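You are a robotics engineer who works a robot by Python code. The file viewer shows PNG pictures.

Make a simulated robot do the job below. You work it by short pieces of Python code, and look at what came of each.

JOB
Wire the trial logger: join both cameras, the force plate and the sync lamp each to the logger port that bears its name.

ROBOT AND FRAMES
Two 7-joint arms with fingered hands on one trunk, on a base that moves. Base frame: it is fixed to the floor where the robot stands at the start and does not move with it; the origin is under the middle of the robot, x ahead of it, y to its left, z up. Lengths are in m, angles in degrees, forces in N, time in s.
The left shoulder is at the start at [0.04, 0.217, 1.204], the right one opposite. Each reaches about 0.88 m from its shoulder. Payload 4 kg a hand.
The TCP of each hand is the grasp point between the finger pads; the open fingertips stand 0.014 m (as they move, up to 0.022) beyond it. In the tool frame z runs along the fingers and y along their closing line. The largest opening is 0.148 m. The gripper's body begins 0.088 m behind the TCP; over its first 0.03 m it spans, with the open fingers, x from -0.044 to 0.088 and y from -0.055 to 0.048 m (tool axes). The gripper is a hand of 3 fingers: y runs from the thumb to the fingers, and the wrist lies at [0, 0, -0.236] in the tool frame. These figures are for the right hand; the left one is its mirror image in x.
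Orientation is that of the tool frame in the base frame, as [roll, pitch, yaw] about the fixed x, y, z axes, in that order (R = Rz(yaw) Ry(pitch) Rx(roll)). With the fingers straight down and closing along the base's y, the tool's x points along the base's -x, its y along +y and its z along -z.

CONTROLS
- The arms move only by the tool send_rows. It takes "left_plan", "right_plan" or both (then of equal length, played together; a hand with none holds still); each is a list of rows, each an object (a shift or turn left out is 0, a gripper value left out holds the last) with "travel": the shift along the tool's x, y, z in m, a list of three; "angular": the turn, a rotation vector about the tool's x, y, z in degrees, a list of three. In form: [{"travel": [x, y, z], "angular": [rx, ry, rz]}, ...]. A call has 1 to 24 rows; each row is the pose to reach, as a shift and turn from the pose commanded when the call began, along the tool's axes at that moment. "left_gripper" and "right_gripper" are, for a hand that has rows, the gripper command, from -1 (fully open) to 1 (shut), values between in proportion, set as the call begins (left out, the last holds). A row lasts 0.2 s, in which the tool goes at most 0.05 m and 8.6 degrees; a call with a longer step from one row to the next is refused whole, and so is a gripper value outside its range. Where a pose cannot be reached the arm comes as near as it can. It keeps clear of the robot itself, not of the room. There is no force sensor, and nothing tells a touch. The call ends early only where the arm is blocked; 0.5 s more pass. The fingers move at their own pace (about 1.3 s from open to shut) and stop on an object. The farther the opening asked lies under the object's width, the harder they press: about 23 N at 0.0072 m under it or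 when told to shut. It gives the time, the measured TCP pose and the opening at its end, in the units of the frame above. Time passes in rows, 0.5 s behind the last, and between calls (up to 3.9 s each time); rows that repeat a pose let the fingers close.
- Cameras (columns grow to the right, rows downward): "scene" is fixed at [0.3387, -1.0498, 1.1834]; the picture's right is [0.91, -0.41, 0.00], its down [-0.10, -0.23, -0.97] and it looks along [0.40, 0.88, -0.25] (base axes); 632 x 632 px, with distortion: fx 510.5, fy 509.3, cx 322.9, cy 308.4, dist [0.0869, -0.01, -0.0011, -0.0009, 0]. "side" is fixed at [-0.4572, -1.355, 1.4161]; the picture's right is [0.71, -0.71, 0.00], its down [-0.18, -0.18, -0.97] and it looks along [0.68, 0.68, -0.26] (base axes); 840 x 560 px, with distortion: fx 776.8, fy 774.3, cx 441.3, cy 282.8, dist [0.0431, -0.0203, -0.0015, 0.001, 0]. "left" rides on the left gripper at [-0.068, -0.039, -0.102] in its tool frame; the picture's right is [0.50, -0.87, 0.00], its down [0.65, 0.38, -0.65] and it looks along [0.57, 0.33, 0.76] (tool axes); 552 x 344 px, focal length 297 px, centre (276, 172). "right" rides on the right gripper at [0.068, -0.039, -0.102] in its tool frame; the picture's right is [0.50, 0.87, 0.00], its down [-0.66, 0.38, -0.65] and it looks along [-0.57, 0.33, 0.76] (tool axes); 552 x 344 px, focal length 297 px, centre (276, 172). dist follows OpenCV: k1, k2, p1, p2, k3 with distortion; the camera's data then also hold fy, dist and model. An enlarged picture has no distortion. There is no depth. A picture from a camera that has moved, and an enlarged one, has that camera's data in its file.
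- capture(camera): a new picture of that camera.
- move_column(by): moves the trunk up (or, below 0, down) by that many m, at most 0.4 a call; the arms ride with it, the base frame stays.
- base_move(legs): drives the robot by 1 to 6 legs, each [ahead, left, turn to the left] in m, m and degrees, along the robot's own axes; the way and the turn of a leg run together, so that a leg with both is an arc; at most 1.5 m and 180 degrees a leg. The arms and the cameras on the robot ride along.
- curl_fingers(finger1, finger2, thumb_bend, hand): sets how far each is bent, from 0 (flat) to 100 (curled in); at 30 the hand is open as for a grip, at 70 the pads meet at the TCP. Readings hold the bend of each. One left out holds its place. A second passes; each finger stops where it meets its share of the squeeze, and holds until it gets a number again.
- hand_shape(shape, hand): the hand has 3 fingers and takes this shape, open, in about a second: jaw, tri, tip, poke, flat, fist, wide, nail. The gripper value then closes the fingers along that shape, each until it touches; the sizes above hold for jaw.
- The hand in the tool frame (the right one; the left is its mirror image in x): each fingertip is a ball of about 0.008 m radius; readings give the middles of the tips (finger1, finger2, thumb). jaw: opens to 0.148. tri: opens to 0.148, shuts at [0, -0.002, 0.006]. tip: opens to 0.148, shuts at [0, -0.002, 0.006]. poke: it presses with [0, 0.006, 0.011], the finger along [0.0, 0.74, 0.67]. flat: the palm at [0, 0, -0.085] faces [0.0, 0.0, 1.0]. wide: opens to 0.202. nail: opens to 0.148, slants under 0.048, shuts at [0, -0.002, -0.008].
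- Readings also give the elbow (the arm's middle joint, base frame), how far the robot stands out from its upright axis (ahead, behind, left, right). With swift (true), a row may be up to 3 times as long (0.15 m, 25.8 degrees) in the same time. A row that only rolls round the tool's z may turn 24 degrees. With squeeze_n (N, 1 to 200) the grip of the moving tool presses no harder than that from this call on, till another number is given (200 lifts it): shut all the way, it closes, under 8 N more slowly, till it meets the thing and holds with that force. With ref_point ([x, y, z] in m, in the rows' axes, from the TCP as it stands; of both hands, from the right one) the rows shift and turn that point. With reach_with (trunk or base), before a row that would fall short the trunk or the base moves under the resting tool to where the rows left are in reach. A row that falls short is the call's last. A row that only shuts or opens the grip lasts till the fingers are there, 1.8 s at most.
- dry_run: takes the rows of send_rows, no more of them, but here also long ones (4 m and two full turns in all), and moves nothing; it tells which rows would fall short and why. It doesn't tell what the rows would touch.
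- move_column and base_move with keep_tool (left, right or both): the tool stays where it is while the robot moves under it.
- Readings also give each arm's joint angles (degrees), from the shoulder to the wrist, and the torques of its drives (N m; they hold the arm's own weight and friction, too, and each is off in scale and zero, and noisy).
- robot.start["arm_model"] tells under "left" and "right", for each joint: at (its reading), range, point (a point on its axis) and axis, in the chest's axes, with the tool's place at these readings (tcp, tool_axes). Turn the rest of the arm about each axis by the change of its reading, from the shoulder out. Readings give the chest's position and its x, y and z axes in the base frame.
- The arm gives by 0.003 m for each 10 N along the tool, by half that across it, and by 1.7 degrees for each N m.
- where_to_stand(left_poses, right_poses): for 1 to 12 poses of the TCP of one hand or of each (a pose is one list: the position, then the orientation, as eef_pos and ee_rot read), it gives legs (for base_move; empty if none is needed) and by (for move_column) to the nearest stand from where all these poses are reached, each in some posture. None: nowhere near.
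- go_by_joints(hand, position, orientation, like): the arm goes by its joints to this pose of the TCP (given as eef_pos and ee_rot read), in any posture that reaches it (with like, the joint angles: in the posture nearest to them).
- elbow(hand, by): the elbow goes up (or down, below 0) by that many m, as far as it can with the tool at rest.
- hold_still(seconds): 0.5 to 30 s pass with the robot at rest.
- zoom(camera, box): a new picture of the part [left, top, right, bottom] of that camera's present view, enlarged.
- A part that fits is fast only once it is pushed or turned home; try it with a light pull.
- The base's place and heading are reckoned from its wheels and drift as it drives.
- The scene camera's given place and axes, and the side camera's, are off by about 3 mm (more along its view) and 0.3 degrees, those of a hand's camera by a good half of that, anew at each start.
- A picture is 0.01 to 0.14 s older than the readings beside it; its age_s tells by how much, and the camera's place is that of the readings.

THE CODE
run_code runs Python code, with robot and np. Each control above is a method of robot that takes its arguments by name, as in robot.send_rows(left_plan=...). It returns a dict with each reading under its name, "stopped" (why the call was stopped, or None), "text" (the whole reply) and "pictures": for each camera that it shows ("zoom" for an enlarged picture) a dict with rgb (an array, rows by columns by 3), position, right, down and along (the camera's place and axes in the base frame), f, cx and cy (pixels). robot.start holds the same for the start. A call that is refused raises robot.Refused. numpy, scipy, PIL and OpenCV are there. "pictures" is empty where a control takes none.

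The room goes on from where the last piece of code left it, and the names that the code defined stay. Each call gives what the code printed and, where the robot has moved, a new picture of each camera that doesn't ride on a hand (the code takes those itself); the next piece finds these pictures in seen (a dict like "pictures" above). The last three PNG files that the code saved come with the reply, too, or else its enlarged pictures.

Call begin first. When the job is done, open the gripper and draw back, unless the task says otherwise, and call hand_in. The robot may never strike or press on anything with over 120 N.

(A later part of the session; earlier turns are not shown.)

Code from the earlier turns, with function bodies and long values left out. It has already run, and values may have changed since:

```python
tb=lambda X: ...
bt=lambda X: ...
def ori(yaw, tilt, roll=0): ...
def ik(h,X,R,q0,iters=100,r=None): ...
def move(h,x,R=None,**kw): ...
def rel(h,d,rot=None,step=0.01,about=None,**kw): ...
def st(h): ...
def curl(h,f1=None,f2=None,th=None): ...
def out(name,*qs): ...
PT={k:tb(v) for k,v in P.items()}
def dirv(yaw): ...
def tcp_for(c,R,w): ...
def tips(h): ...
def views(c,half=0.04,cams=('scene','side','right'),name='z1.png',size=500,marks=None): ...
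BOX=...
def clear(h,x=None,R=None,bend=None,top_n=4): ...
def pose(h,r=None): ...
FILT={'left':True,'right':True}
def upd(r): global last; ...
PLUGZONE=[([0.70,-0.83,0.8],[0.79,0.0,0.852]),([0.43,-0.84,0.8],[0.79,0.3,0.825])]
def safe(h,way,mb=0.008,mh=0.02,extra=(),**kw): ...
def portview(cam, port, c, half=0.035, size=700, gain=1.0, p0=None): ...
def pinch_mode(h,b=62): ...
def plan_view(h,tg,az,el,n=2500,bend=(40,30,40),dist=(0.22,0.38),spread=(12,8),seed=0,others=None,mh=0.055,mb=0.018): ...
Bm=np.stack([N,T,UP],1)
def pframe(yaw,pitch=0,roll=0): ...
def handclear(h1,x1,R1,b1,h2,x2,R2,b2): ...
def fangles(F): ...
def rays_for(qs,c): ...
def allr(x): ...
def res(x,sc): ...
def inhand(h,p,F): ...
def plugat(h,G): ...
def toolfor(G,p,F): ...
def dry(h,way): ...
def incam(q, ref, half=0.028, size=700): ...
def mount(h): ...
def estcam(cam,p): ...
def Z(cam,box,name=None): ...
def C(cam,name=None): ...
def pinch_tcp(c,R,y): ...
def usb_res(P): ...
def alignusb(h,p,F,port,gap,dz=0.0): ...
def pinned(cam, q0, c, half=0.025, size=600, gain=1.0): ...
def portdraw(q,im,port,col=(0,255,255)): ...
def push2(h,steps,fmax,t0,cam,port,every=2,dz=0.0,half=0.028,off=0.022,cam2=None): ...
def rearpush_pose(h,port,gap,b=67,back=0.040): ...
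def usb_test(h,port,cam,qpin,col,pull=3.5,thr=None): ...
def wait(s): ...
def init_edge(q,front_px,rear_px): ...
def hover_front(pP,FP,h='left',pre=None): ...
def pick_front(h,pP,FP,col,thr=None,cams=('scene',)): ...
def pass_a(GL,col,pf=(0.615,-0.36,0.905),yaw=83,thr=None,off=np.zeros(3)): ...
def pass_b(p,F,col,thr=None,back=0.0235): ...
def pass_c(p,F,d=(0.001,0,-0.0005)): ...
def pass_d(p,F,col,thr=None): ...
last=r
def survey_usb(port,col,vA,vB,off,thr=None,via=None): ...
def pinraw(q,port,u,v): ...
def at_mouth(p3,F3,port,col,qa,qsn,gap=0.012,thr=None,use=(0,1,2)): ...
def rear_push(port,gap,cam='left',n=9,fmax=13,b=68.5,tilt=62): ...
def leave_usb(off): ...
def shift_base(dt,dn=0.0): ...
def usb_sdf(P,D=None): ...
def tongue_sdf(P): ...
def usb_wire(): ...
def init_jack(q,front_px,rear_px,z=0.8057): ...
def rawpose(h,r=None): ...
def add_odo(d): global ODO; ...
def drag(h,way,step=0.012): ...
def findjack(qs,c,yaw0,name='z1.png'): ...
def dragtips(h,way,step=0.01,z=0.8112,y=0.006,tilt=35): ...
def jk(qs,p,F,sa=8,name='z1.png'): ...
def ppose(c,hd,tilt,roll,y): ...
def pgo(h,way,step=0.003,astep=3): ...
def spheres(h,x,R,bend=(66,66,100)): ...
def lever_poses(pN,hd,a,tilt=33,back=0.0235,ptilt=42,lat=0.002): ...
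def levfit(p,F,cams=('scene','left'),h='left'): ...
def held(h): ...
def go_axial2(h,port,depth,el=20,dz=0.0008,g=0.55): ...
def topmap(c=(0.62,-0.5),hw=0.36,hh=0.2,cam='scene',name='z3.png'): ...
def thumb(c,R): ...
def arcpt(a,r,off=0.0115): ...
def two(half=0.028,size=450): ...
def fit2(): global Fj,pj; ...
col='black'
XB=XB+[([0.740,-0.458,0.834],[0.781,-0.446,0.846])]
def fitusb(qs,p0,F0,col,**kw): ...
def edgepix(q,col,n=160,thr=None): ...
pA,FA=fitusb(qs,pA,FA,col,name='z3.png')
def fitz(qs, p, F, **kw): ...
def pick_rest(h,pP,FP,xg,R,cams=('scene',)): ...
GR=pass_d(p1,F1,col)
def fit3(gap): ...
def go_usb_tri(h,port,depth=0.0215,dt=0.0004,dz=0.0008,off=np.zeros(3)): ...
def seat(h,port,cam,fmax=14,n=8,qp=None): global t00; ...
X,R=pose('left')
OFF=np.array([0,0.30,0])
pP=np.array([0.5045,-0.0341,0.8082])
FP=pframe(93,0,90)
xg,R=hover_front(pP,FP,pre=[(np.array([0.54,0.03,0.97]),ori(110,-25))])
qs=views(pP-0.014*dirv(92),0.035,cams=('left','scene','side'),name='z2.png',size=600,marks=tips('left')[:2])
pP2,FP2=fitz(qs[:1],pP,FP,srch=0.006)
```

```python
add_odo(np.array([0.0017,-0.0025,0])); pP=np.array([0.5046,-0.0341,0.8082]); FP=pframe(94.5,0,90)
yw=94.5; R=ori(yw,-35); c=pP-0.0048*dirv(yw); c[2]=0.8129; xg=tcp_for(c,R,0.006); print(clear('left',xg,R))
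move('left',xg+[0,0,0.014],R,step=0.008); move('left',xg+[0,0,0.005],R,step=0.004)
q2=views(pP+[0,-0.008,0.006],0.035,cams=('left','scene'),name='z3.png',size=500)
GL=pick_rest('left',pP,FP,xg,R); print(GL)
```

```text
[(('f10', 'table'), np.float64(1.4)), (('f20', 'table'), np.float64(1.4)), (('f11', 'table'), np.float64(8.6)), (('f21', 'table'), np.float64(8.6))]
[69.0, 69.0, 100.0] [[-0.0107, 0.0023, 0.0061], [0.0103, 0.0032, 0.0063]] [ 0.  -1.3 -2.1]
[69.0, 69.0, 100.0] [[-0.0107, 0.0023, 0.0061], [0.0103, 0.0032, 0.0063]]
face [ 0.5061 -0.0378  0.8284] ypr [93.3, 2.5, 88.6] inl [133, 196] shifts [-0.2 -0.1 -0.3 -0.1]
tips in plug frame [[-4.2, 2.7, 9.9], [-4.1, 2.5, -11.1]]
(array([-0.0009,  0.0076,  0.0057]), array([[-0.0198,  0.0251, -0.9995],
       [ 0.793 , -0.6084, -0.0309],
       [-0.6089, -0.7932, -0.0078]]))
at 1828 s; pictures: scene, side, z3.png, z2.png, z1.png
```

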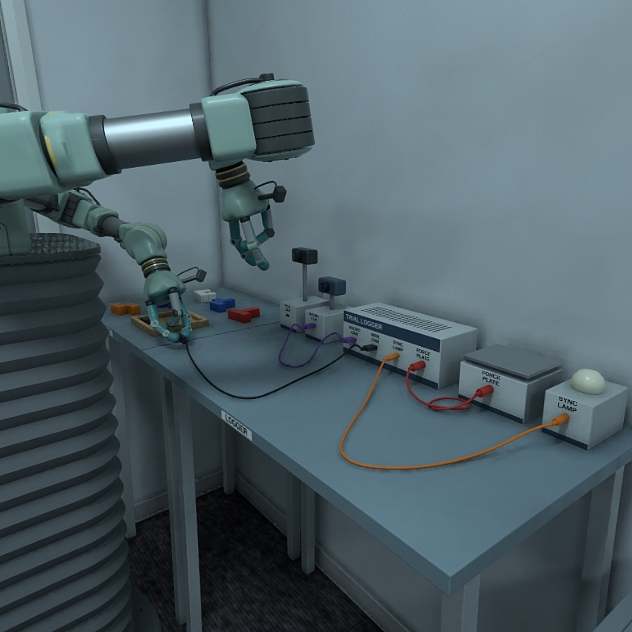

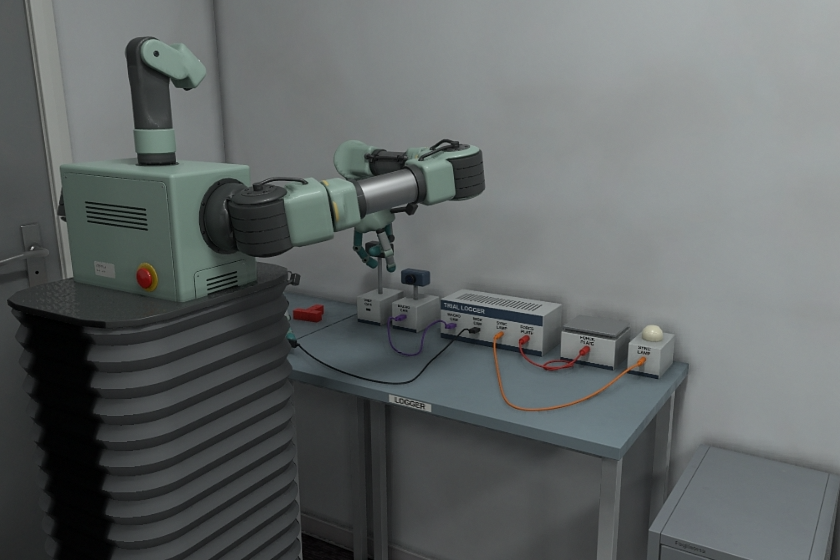

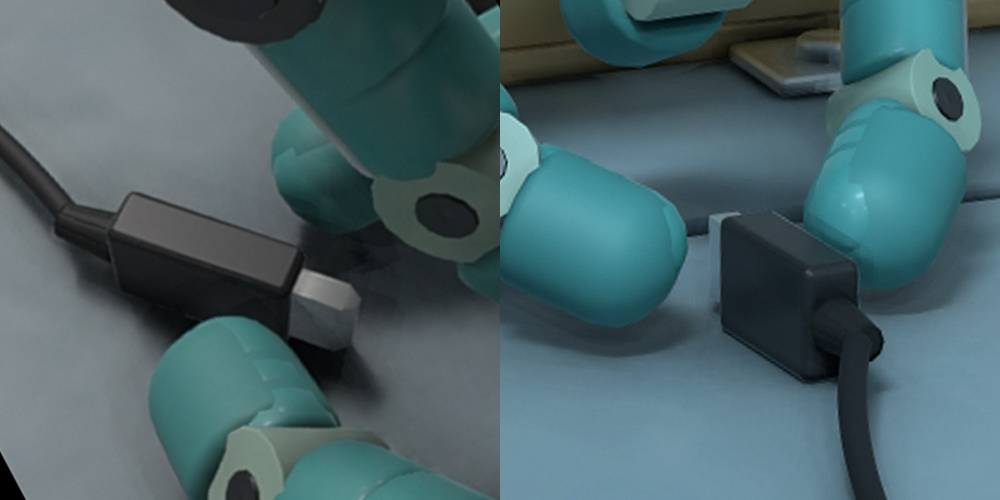

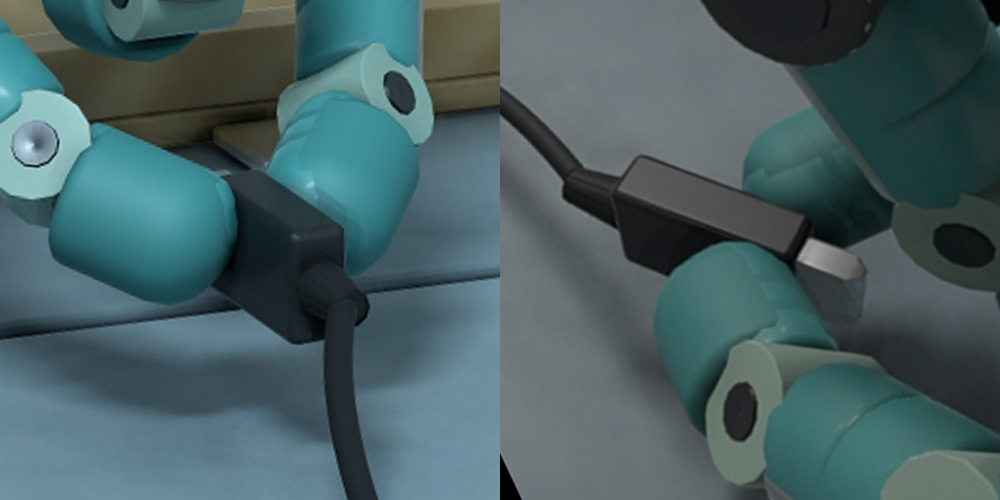

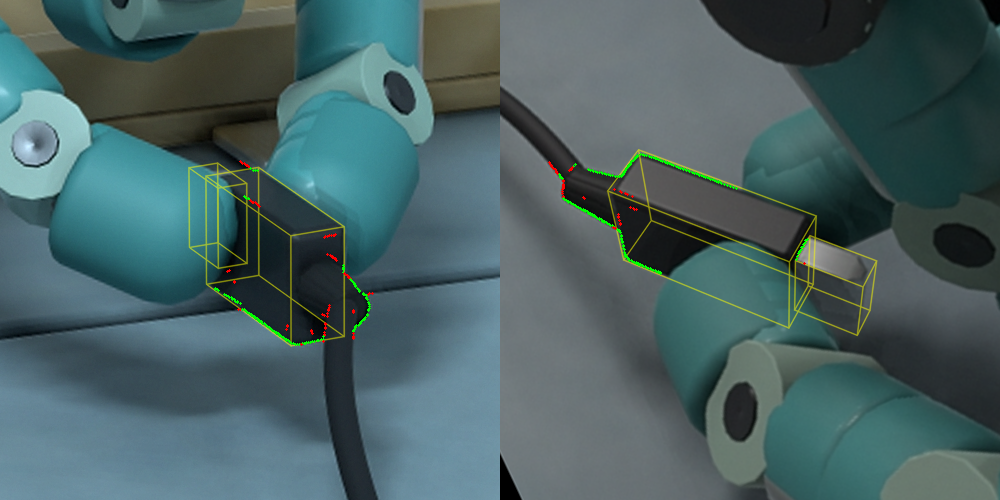

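```python
GL=(np.array([0.0,GL[0][1],GL[0][2]]),GL[1])
xl,Rl=toolfor(GL,[0.54,-0.04,0.87],pframe(90,0,92)); safe('left',[(xl,Rl)],step=0.015,astep=5)
pf=np.array([0.62,-0.345,0.91])
xl,Rl=toolfor(GL,pf+OFF,pframe(83,0,120)); print(ik('left',bt(xl),Rl,last['left_joint angles']),clear('left',xl,Rl))
p1,F1,qs=pass_a(GL,col,pf=pf,off=OFF)
```

```text
(array([  83.031 ,   18.2167, -100.3454,   50.2938,  -74.1857,  105.3151,
        -93.9349]), True) [(('cam', 'widecam'), np.float64(24.0)), (('camarm', 'widecam'), np.float64(59.1)), (('f12', 'pieces'), np.float64(81.2)), (('f11', 'pieces'), np.float64(84.1))]
left tb [ 0.6245 -0.0479  0.9174] yaw 105.7 tilt -30.9 roll 31.6 q [82, 21, -98, 54, -76, 105, -92] bend [69.0, 69.0, 100.0] tips [[-0.0107, 0.0023, 0.0061], [0.0103, 0.0032, 0.0063], [0.0001, 0.028, -0.042]]
right tb [ 0.5862 -0.0927  0.9264] yaw -36.4 tilt -26.6 roll 60.0 q [61, 42, -96, 119, -20, -25, -148] bend [59.0, 59.0, 100.0] tips [[0.0245, 0.0145, 0.0058], [-0.025, 0.0138, 0.0057], [0.0002, 0.0281, -0.038]]
elbow [ 0.4023 -0.5492  1.0514]
face [ 0.6195 -0.0442  0.9096] ypr [82.6, 0.9, -57.4] inl [80, 228] shifts [ 0.  -1.7  0.6  0.7]
at 1843 s; pictures: scene, side, z2.png, z1.png
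```

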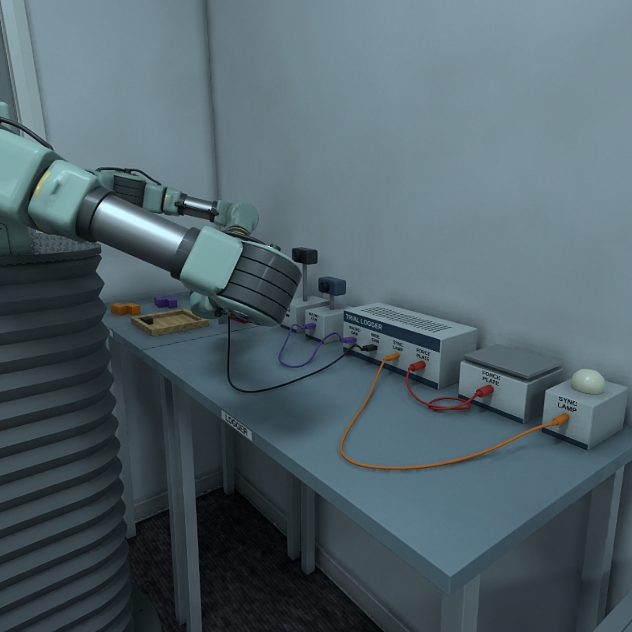

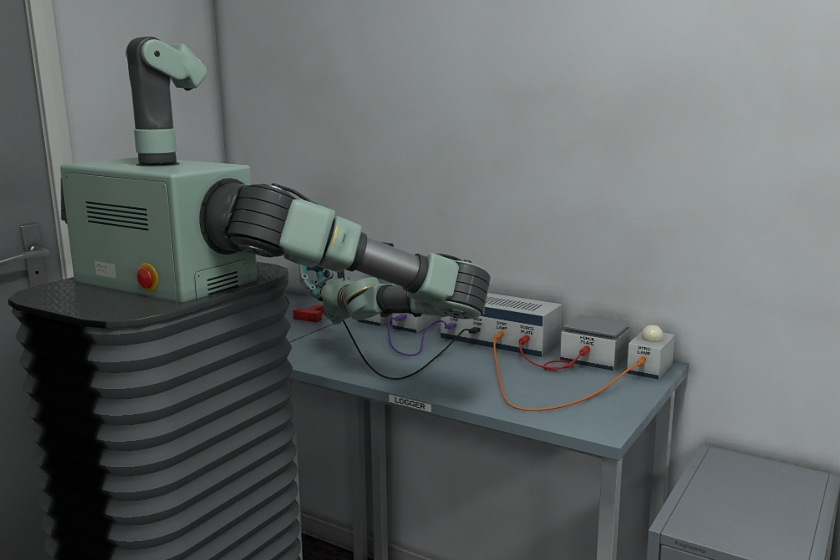

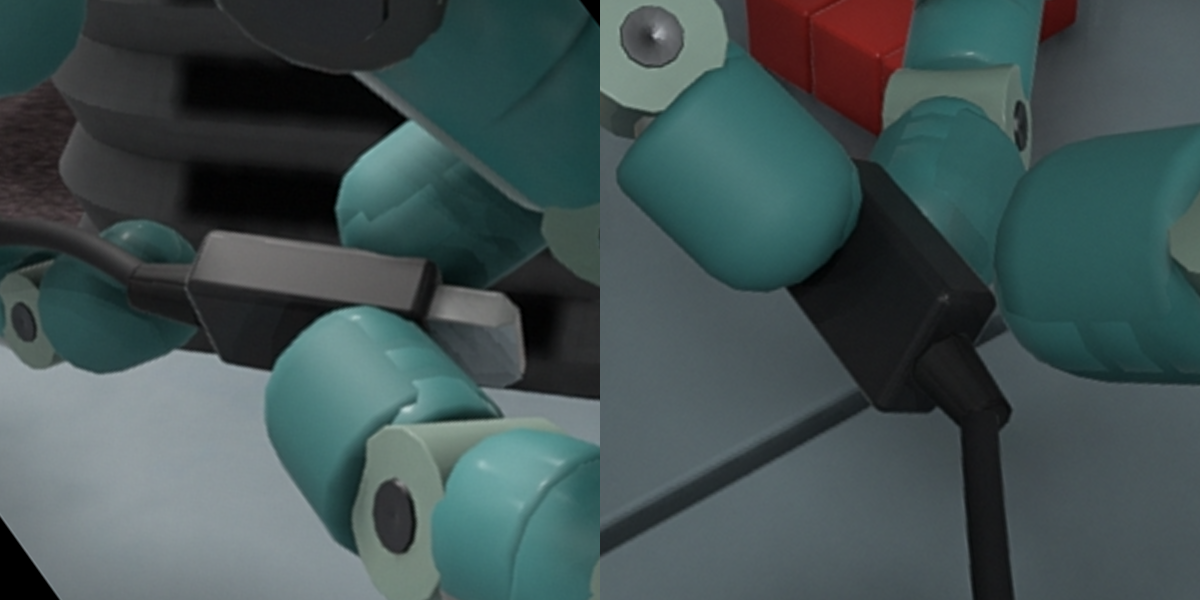

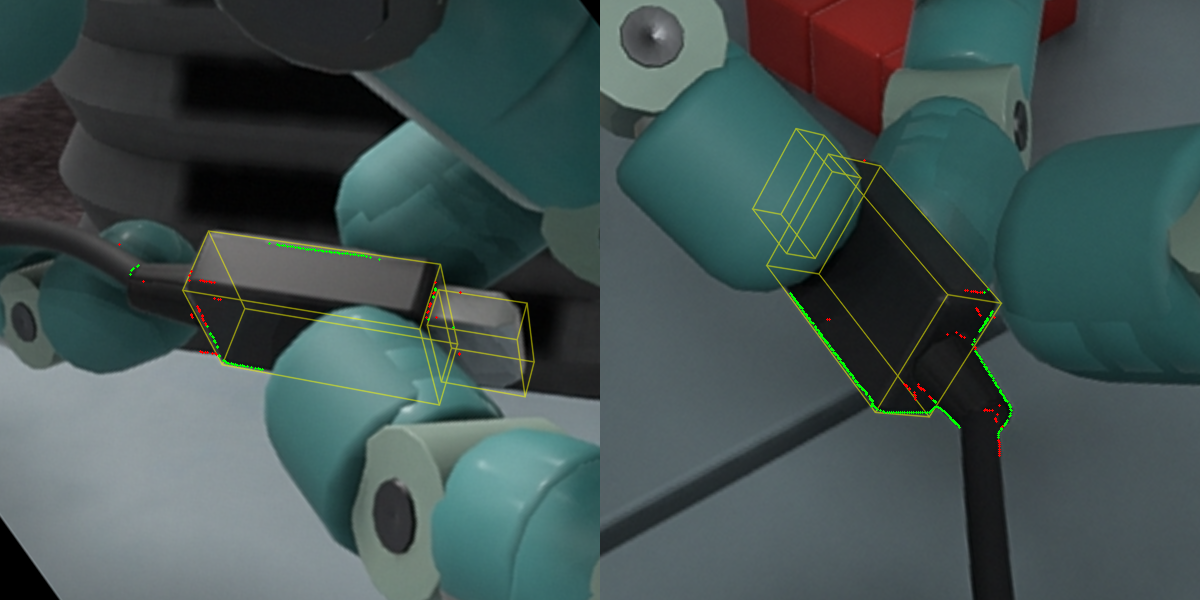

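```python
X,Rl=pose('left'); a_=tb(F1[:,0]); print(clear('left'),clear('left',tb(X)-tb(Rl[:,2])*0.022+a_*0.024,Rl))
p1c=p1-tb(qs[1]['right']*0.0006+qs[1]['down']*0.0007)*0.6
p1,F1=pass_b(p1c,F1,col)
```

```text
[(('cam', 'widecam'), np.float64(23.8)), (('camarm', 'widecam'), np.float64(58.9)), (('f12', 'pieces'), np.float64(80.4)), (('f11', 'pieces'), np.float64(83.3))] [(('cam', 'widecam'), np.float64(33.3)), (('camarm', 'widecam'), np.float64(68.7)), (('f11', 'pieces'), np.float64(79.8)), (('f12', 'pieces'), np.float64(79.8))]
face [ 0.6196 -0.0442  0.9095] ypr [82.4, 1.7, -55.5] inl [116, 263] shifts [ 0.1 -1.4  0.   1.1]
right tips in plug frame [[-23.6, -19.3, -0.2], [-23.7, 19.2, -2.0]] axis in tool [ 0.0148 -0.4403  0.8977] [-0.9994 -0.0353 -0.0008]
at 1847 s; pictures: scene, side, z2.png, z1.png
```

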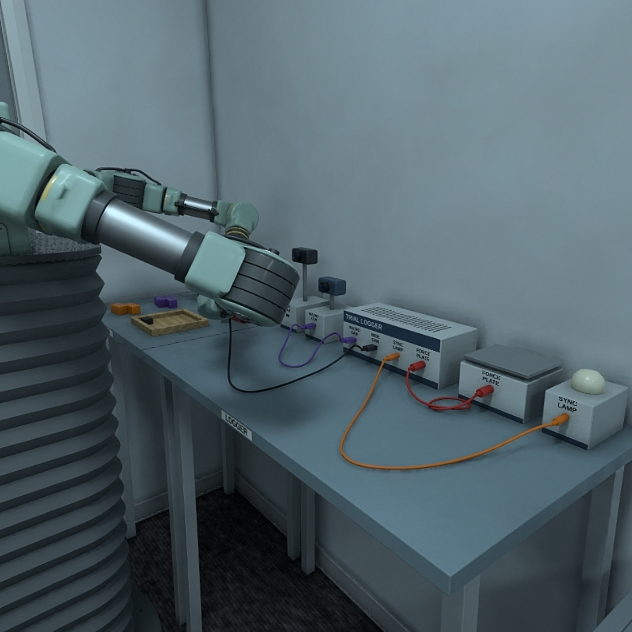

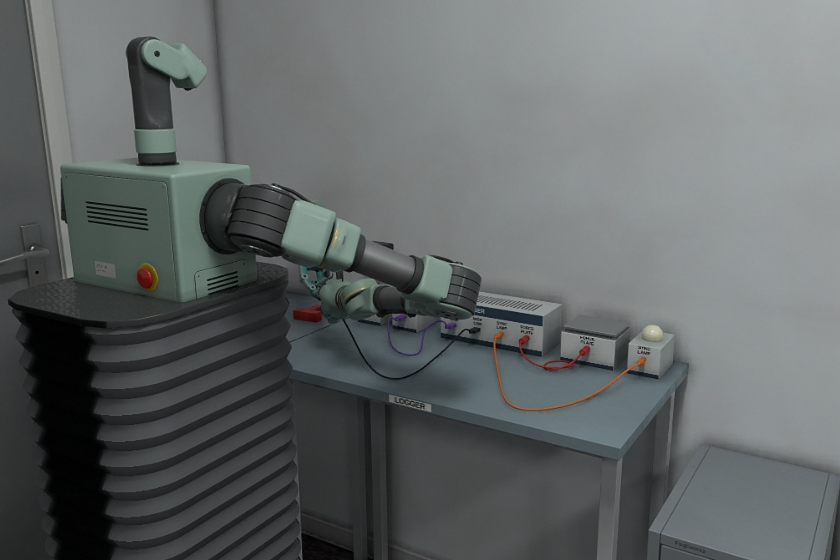

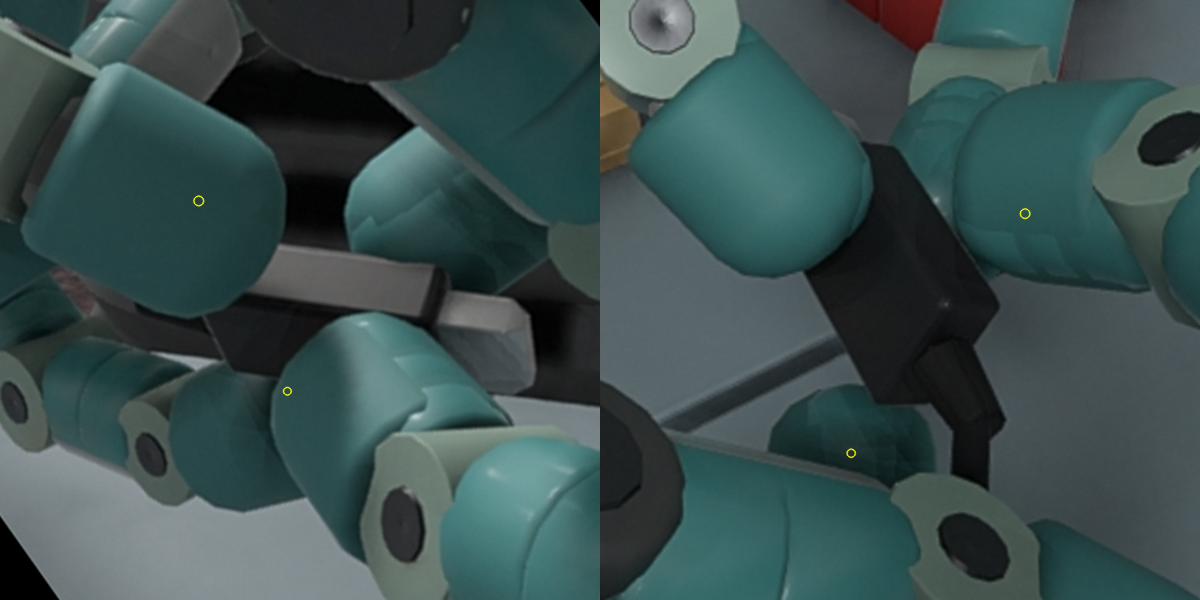

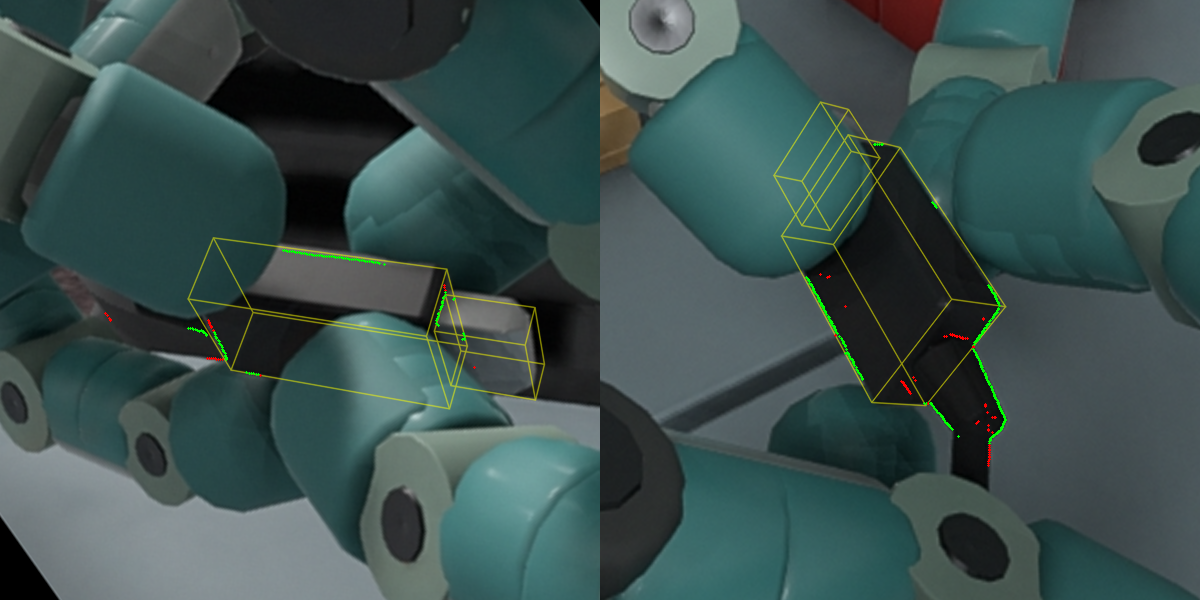

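```python
pass_c(p1,F1,d=(0.0008,0,-0.0005))
```

```text
right tb [ 0.6082 -0.0667  0.9147] yaw -36.8 tilt -29.5 roll 57.3 q [61, 37, -95, 112, -20, -22, -146] bend [65.0, 64.0, 100.0] tips [[0.0126, 0.0063, 0.0084], [-0.0149, 0.0077, 0.0104], [0.0002, 0.0281, -0.038]]
left tb [ 0.6246 -0.0476  0.9173] yaw 105.7 tilt -30.9 roll 31.6 q [82, 21, -98, 54, -76, 105, -92] bend [69.0, 68.0, 100.0] tips [[-0.0094, 0.0033, 0.0061], [0.0106, 0.0042, 0.0063], [0.0001, 0.028, -0.042]]
right tips in plug frame [[-18.7, -12.9, 1.2], [-17.9, 14.5, -1.8]]
at 1854 s; pictures: scene, side, z2.png
```

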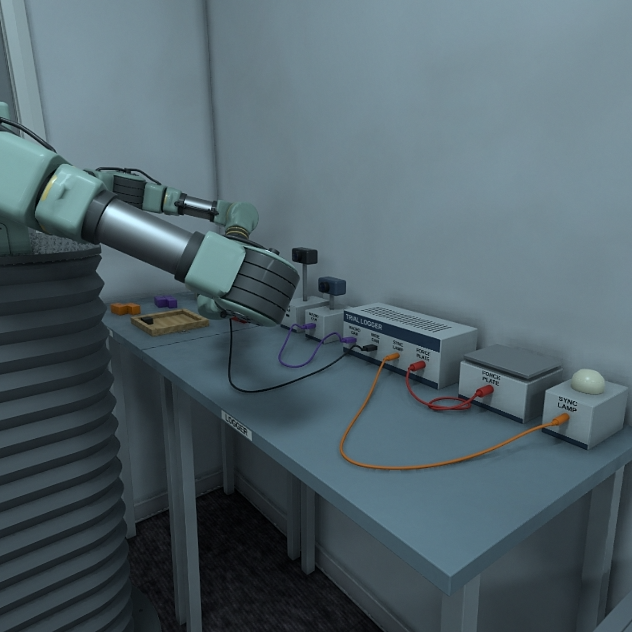

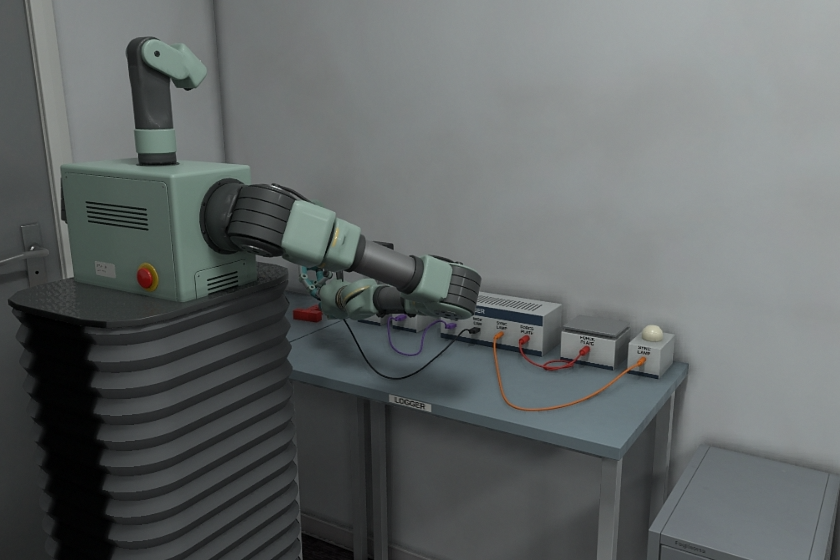

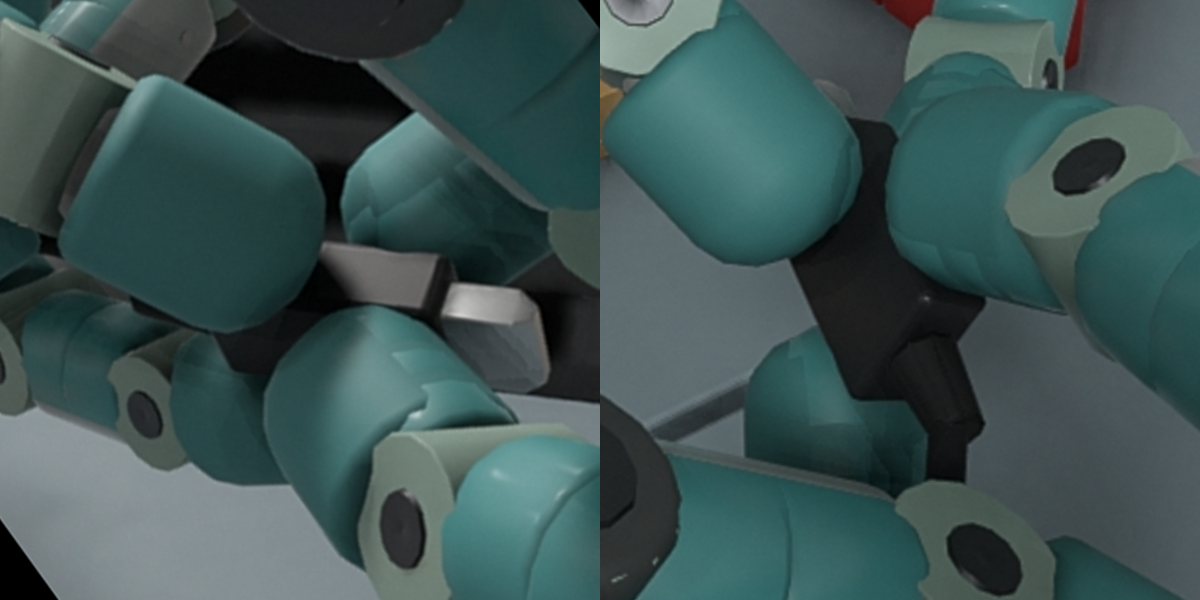

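```python
GRp=GR; GR=pass_d(p1,F1,col); print(GR)
```

```text
face [ 0.6189 -0.0399  0.9117] ypr [81.7, 3.5, -62.1] inl [77, 257] shifts [-0.1 -0.5 -0.   0.4]
right tb [ 0.6082 -0.0667  0.9147] yaw -36.8 tilt -29.5 roll 57.3 q [61, 37, -95, 112, -20, -22, -146] bend [65.0, 64.0, 100.0] tips [[0.0145, 0.0048, 0.0095], [-0.014, 0.0061, 0.0104], [0.0002, 0.0281, -0.038]]
right tips in plug frame [[-20.8, -14.4, -1.5], [-21.9, 14.1, -0.7]] axis in tool [ 0.0478 -0.4454  0.894 ] [-0.9954  0.0537  0.08  ]
(array([ 0.001 , -0.006 ,  0.0289]), array([[ 0.0478, -0.9954, -0.0836],
       [-0.4454,  0.0537, -0.8937],
       [ 0.894 ,  0.08  , -0.4408]]))
at 1858 s; pictures: scene, side, z2.png, z1.png
```

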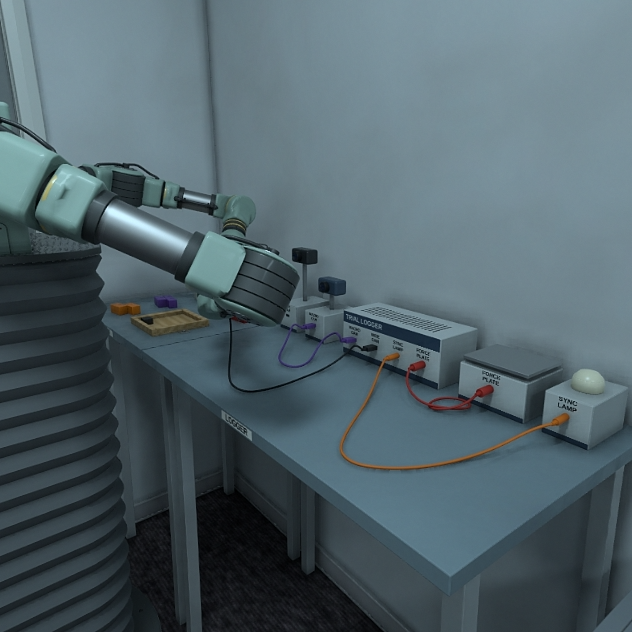

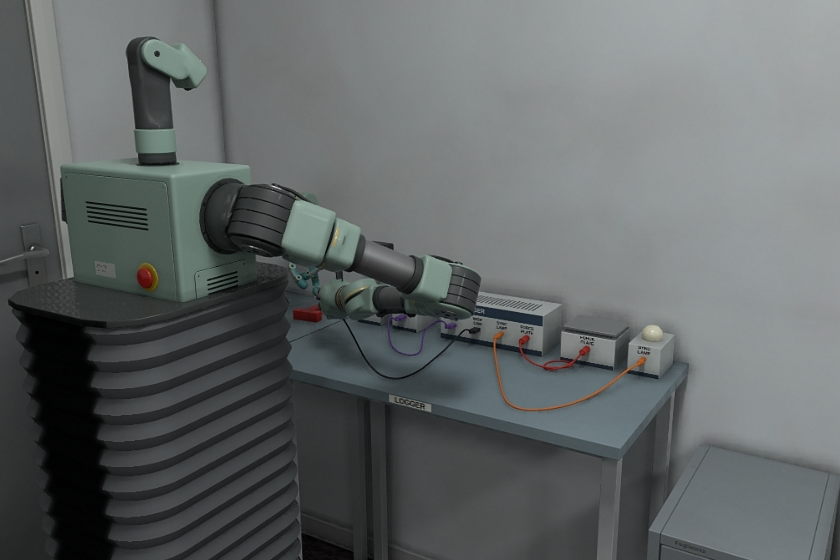

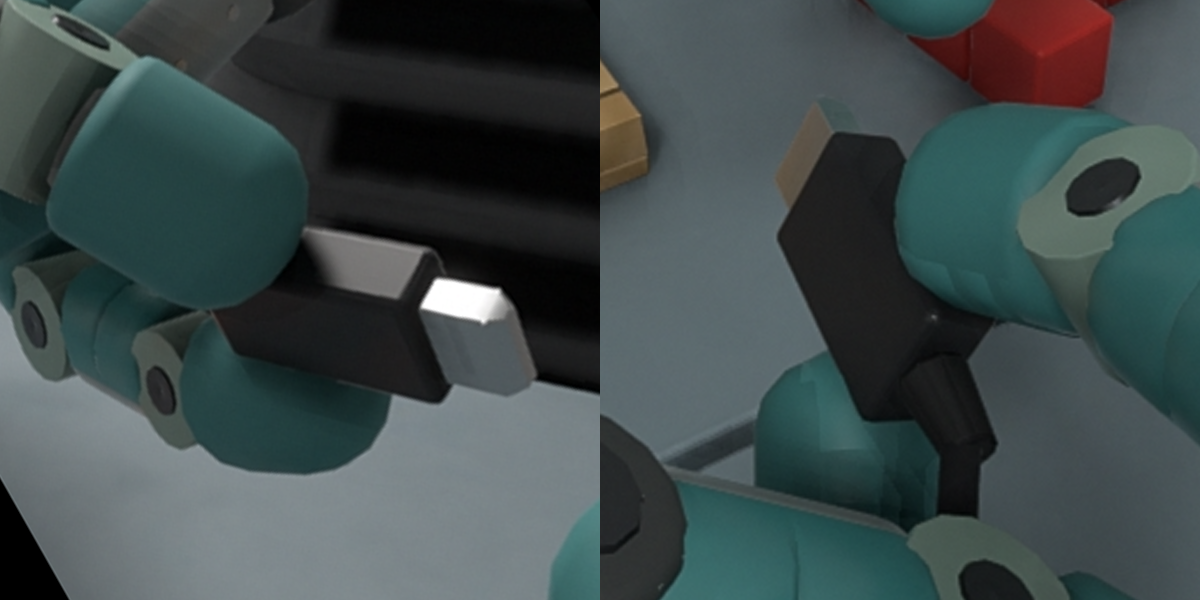

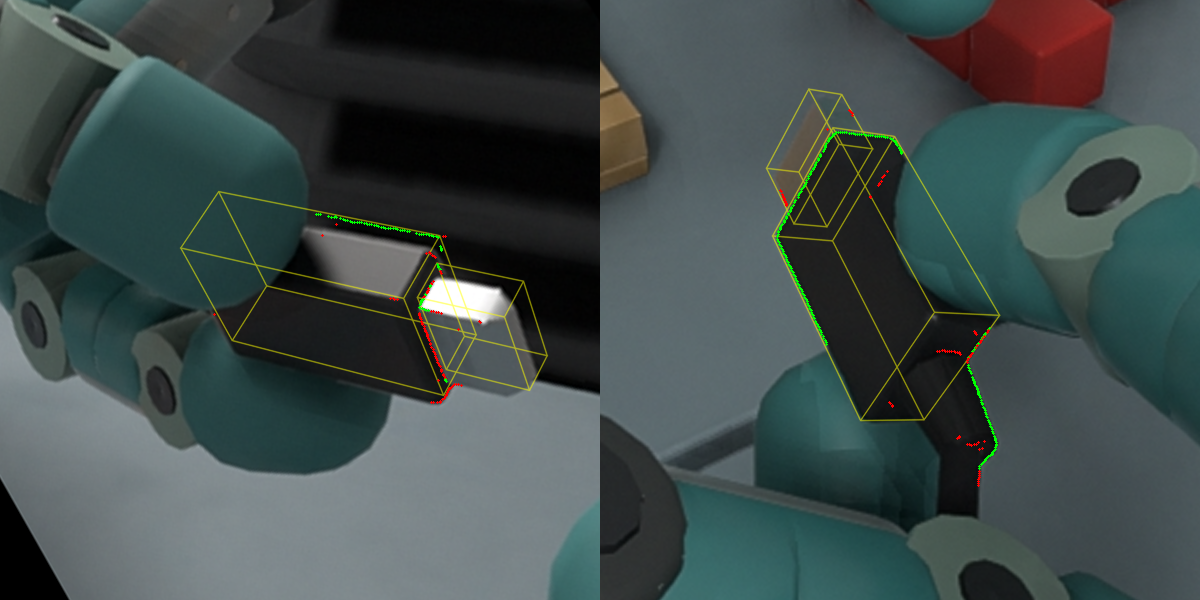

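```python
port='wide_dev'; pt=PT[port]
X,R=pose('left'); safe('left',[(tb(X)+[-0.015,0.04,0.04],R),(np.array([0.58,-0.14,1.02])+OFF,ori(140,-10))],mh=0.008)
def elb(h,z=1.1):
    e=tb(np.array(last[h+'_elbow']))
    while e[2]<z-0.01:
        upd(robot.elbow(hand=h,by=float(min(0.12,z-e[2])))); e2=tb(np.array(last[h+'_elbow']))
        if e2[2]<e[2]+0.005: break
        e=e2
    print('elbow',e)
safe('right',[toolfor(GR,np.array([0.65,-0.355,0.91])+OFF,pframe(40,0,-25))],step=0.012,astep=4); print(tb(np.array(last['right_elbow']))); elb('right',1.08)
safe('right',[toolfor(GR,[0.69,pt[1],0.885],pframe(0,0,0))],step=0.012,astep=4); print(tb(np.array(last['right_elbow']))); elb('right',1.11); st('right'); print(held('right'))
xe,Re=toolfor(GR,pt,Bm); print(clear('right',xe,Re,None,6))
curl('left',40,30,40)
```

```text
[ 0.4156 -0.4567  0.9885]
elbow [ 0.4658 -0.4524  1.0789]
[ 0.4267 -0.3645  0.9626]
elbow [ 0.4996 -0.3378  1.1061]
right tb [ 0.6616 -0.0721  0.8927] yaw 172.8 tilt -63.4 roll -5.0 q [78, 7, -116, 108, 45, -113, -22] bend [65.0, 64.0, 100.0] tips [[0.0138, 0.0036, 0.0089], [-0.014, 0.0061, 0.0104], [0.0002, 0.0281, -0.038]]
True
[(('f10', 'wide'), np.float64(17.6)), (('f20', 'wide'), np.float64(19.5)), (('f11', 'table'), np.float64(25.5)), (('f10', 'table'), np.float64(26.0)), (('f12', 'table'), np.float64(28.9)), (('f20', 'table'), np.float64(28.9))]
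at 1876 s; pictures: scene, side
```

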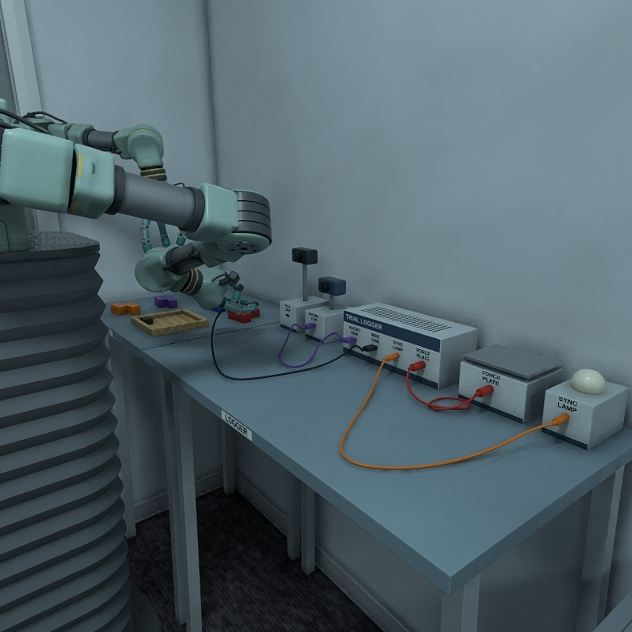

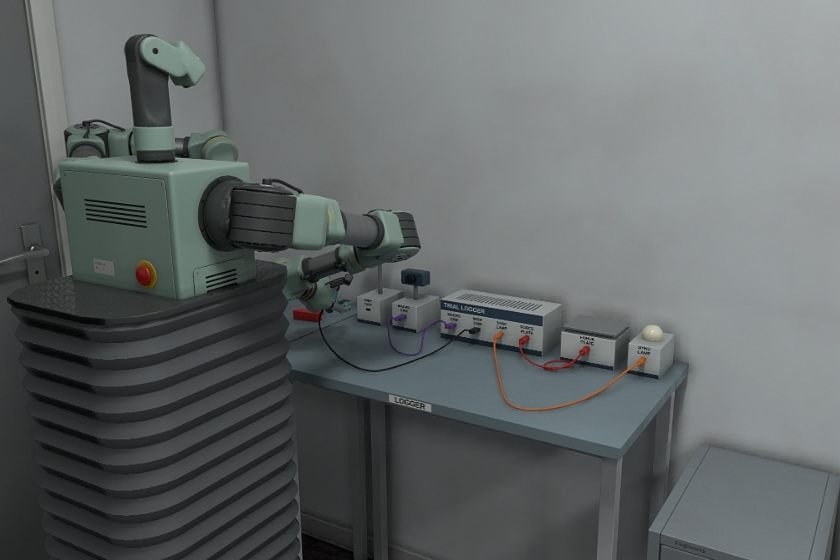

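```python
XB=XB+[([0.740,-0.189,0.835],[0.781,-0.172,0.846]),([0.740,-0.397,0.835],[0.781,-0.380,0.846])]
w=[toolfor(GR,pt+[-0.04,0,0.025],Bm),toolfor(GR,pt+[-0.03,0,0],Bm)]
safe('right',w,step=0.01,astep=4,extra=XB); st('right'); print('elbow',tb(np.array(last['right_elbow'])),held('right'))
tg=[pt-[0.002,0,0],pt-[0.018,0,0],pt-[0.033,0,0]]
vA=plan_view('left',tg,-75,-20); vB=plan_view('left',tg,-60,-55)
print(clear('left',*vA[:2]),clear('left',*vB[:2]))
```

```text
right tb [ 0.7219 -0.0726  0.8476] yaw 173.1 tilt -63.4 roll -4.8 q [78, 4, -121, 92, 36, -93, -28] bend [65.0, 64.0, 99.0] tips [[0.0138, 0.0036, 0.0089], [-0.014, 0.0061, 0.0104], [0.0002, 0.0281, -0.038]]
elbow [ 0.4985 -0.3214  1.1014] True
view [-73.023, -21.35, 0.264, 32.771, 0.022, 0.071, 0.019, 0.014] [0.7481 0.0566 0.893 ] -122 [ 79.  36. -88.  70. -96.  63.  68.]
view [-61.56, -54.067, 0.271, 1.659, 0.051, 0.058, 0.024, 0.018] [ 0.711  -0.0093  0.9601] -133 [  95.   15. -100.   63. -112.  100.   63.]
[(('th0', 'pieces'), np.float64(22.8)), (('f20', 'widecam'), np.float64(23.6)), (('f10', 'pieces'), np.float64(23.8)), (('th1', 'pieces'), np.float64(37.2))] [(('f20', 'widecam'), np.float64(50.7)), (('f21', 'widecam'), np.float64(52.1)), (('f22', 'widecam'), np.float64(53.5)), (('th2', 'widecam'), np.float64(72.4))]
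at 1879 s; pictures: scene, side
```

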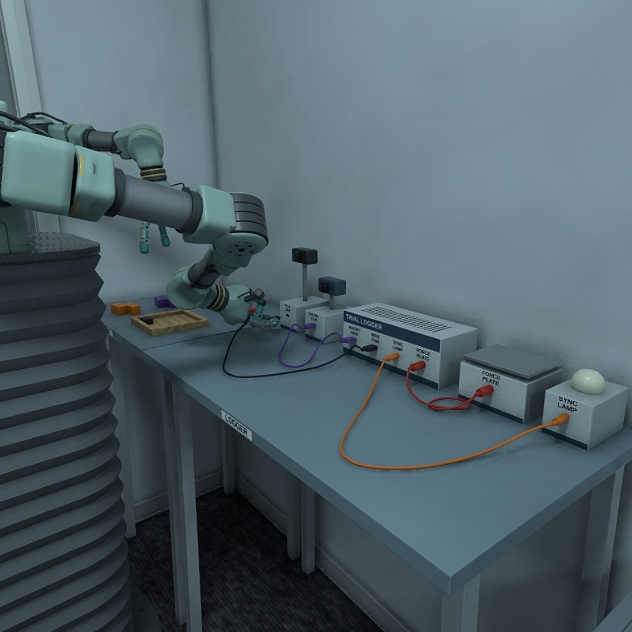

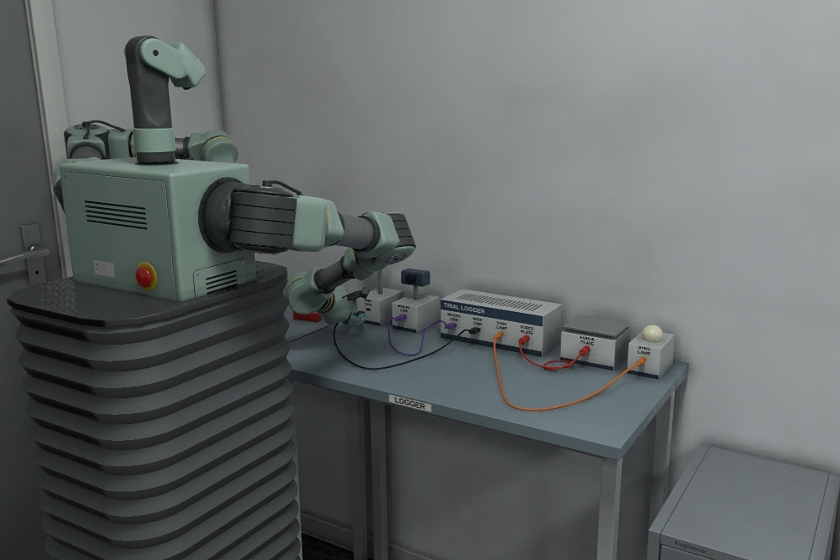

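```python
vA2=plan_view('left',tg,-75,-21,dist=(0.29,0.38),mb=0.026)
if vA2 is not None: vA=vA2
print(clear('left',*vA[:2]))
safe('left',[(np.array([0.66,-0.16,1.03])+OFF,ori(180,0)),vB[:2]],mb=0.02); qb=portview('left',port,pt-[0.028,0,0],0.034,600,gain=1.3)
safe('left',[(vA[0]+[-0.03,0.0,0.07],vA[1]),vA[:2]],mb=0.018); qa=portview('left',port,pt-[0.028,0,0],0.034,600,gain=1.3)
qr=portview('right',port,pt-[0.028,0,0],0.034,600,gain=1.2); qsn=portview('scene',port,pt-[0.028,0,0],0.034,600,gain=1.4); qsd=portview('side',port,pt-[0.028,0,0],0.034,600,gain=1.3)
out('z2.png',*[portdraw(q,q['rgb'].copy(),port) for q in (qa,qb,qr)]); out('z3.png',*[portdraw(q,q['rgb'].copy(),port) for q in (qsn,qsd)])
```

```text
view [-74.912, -22.851, 0.302, 27.764, 0.035, 0.105, 0.022, 0.014] [0.7341 0.0885 0.9037] -128 [ 82.  37. -91.  69. -95.  72.  57.]
[(('th0', 'pieces'), np.float64(35.8)), (('f10', 'pieces'), np.float64(36.6)), (('f10', 'tray'), np.float64(49.6)), (('th1', 'pieces'), np.float64(50.9))]
left port not found
left port not found
right port seen 13.5 5.8 shift mm [ 0.3572 -2.4101 -1.887 ]
scene port seen 13.5 5.9 shift mm [-0.0832  0.0598  0.0077]
side port seen 13.5 5.8 shift mm [ 0.2671 -0.4095 -0.0865]
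at 1885 s; pictures: scene, side, z2.png, z3.png
```

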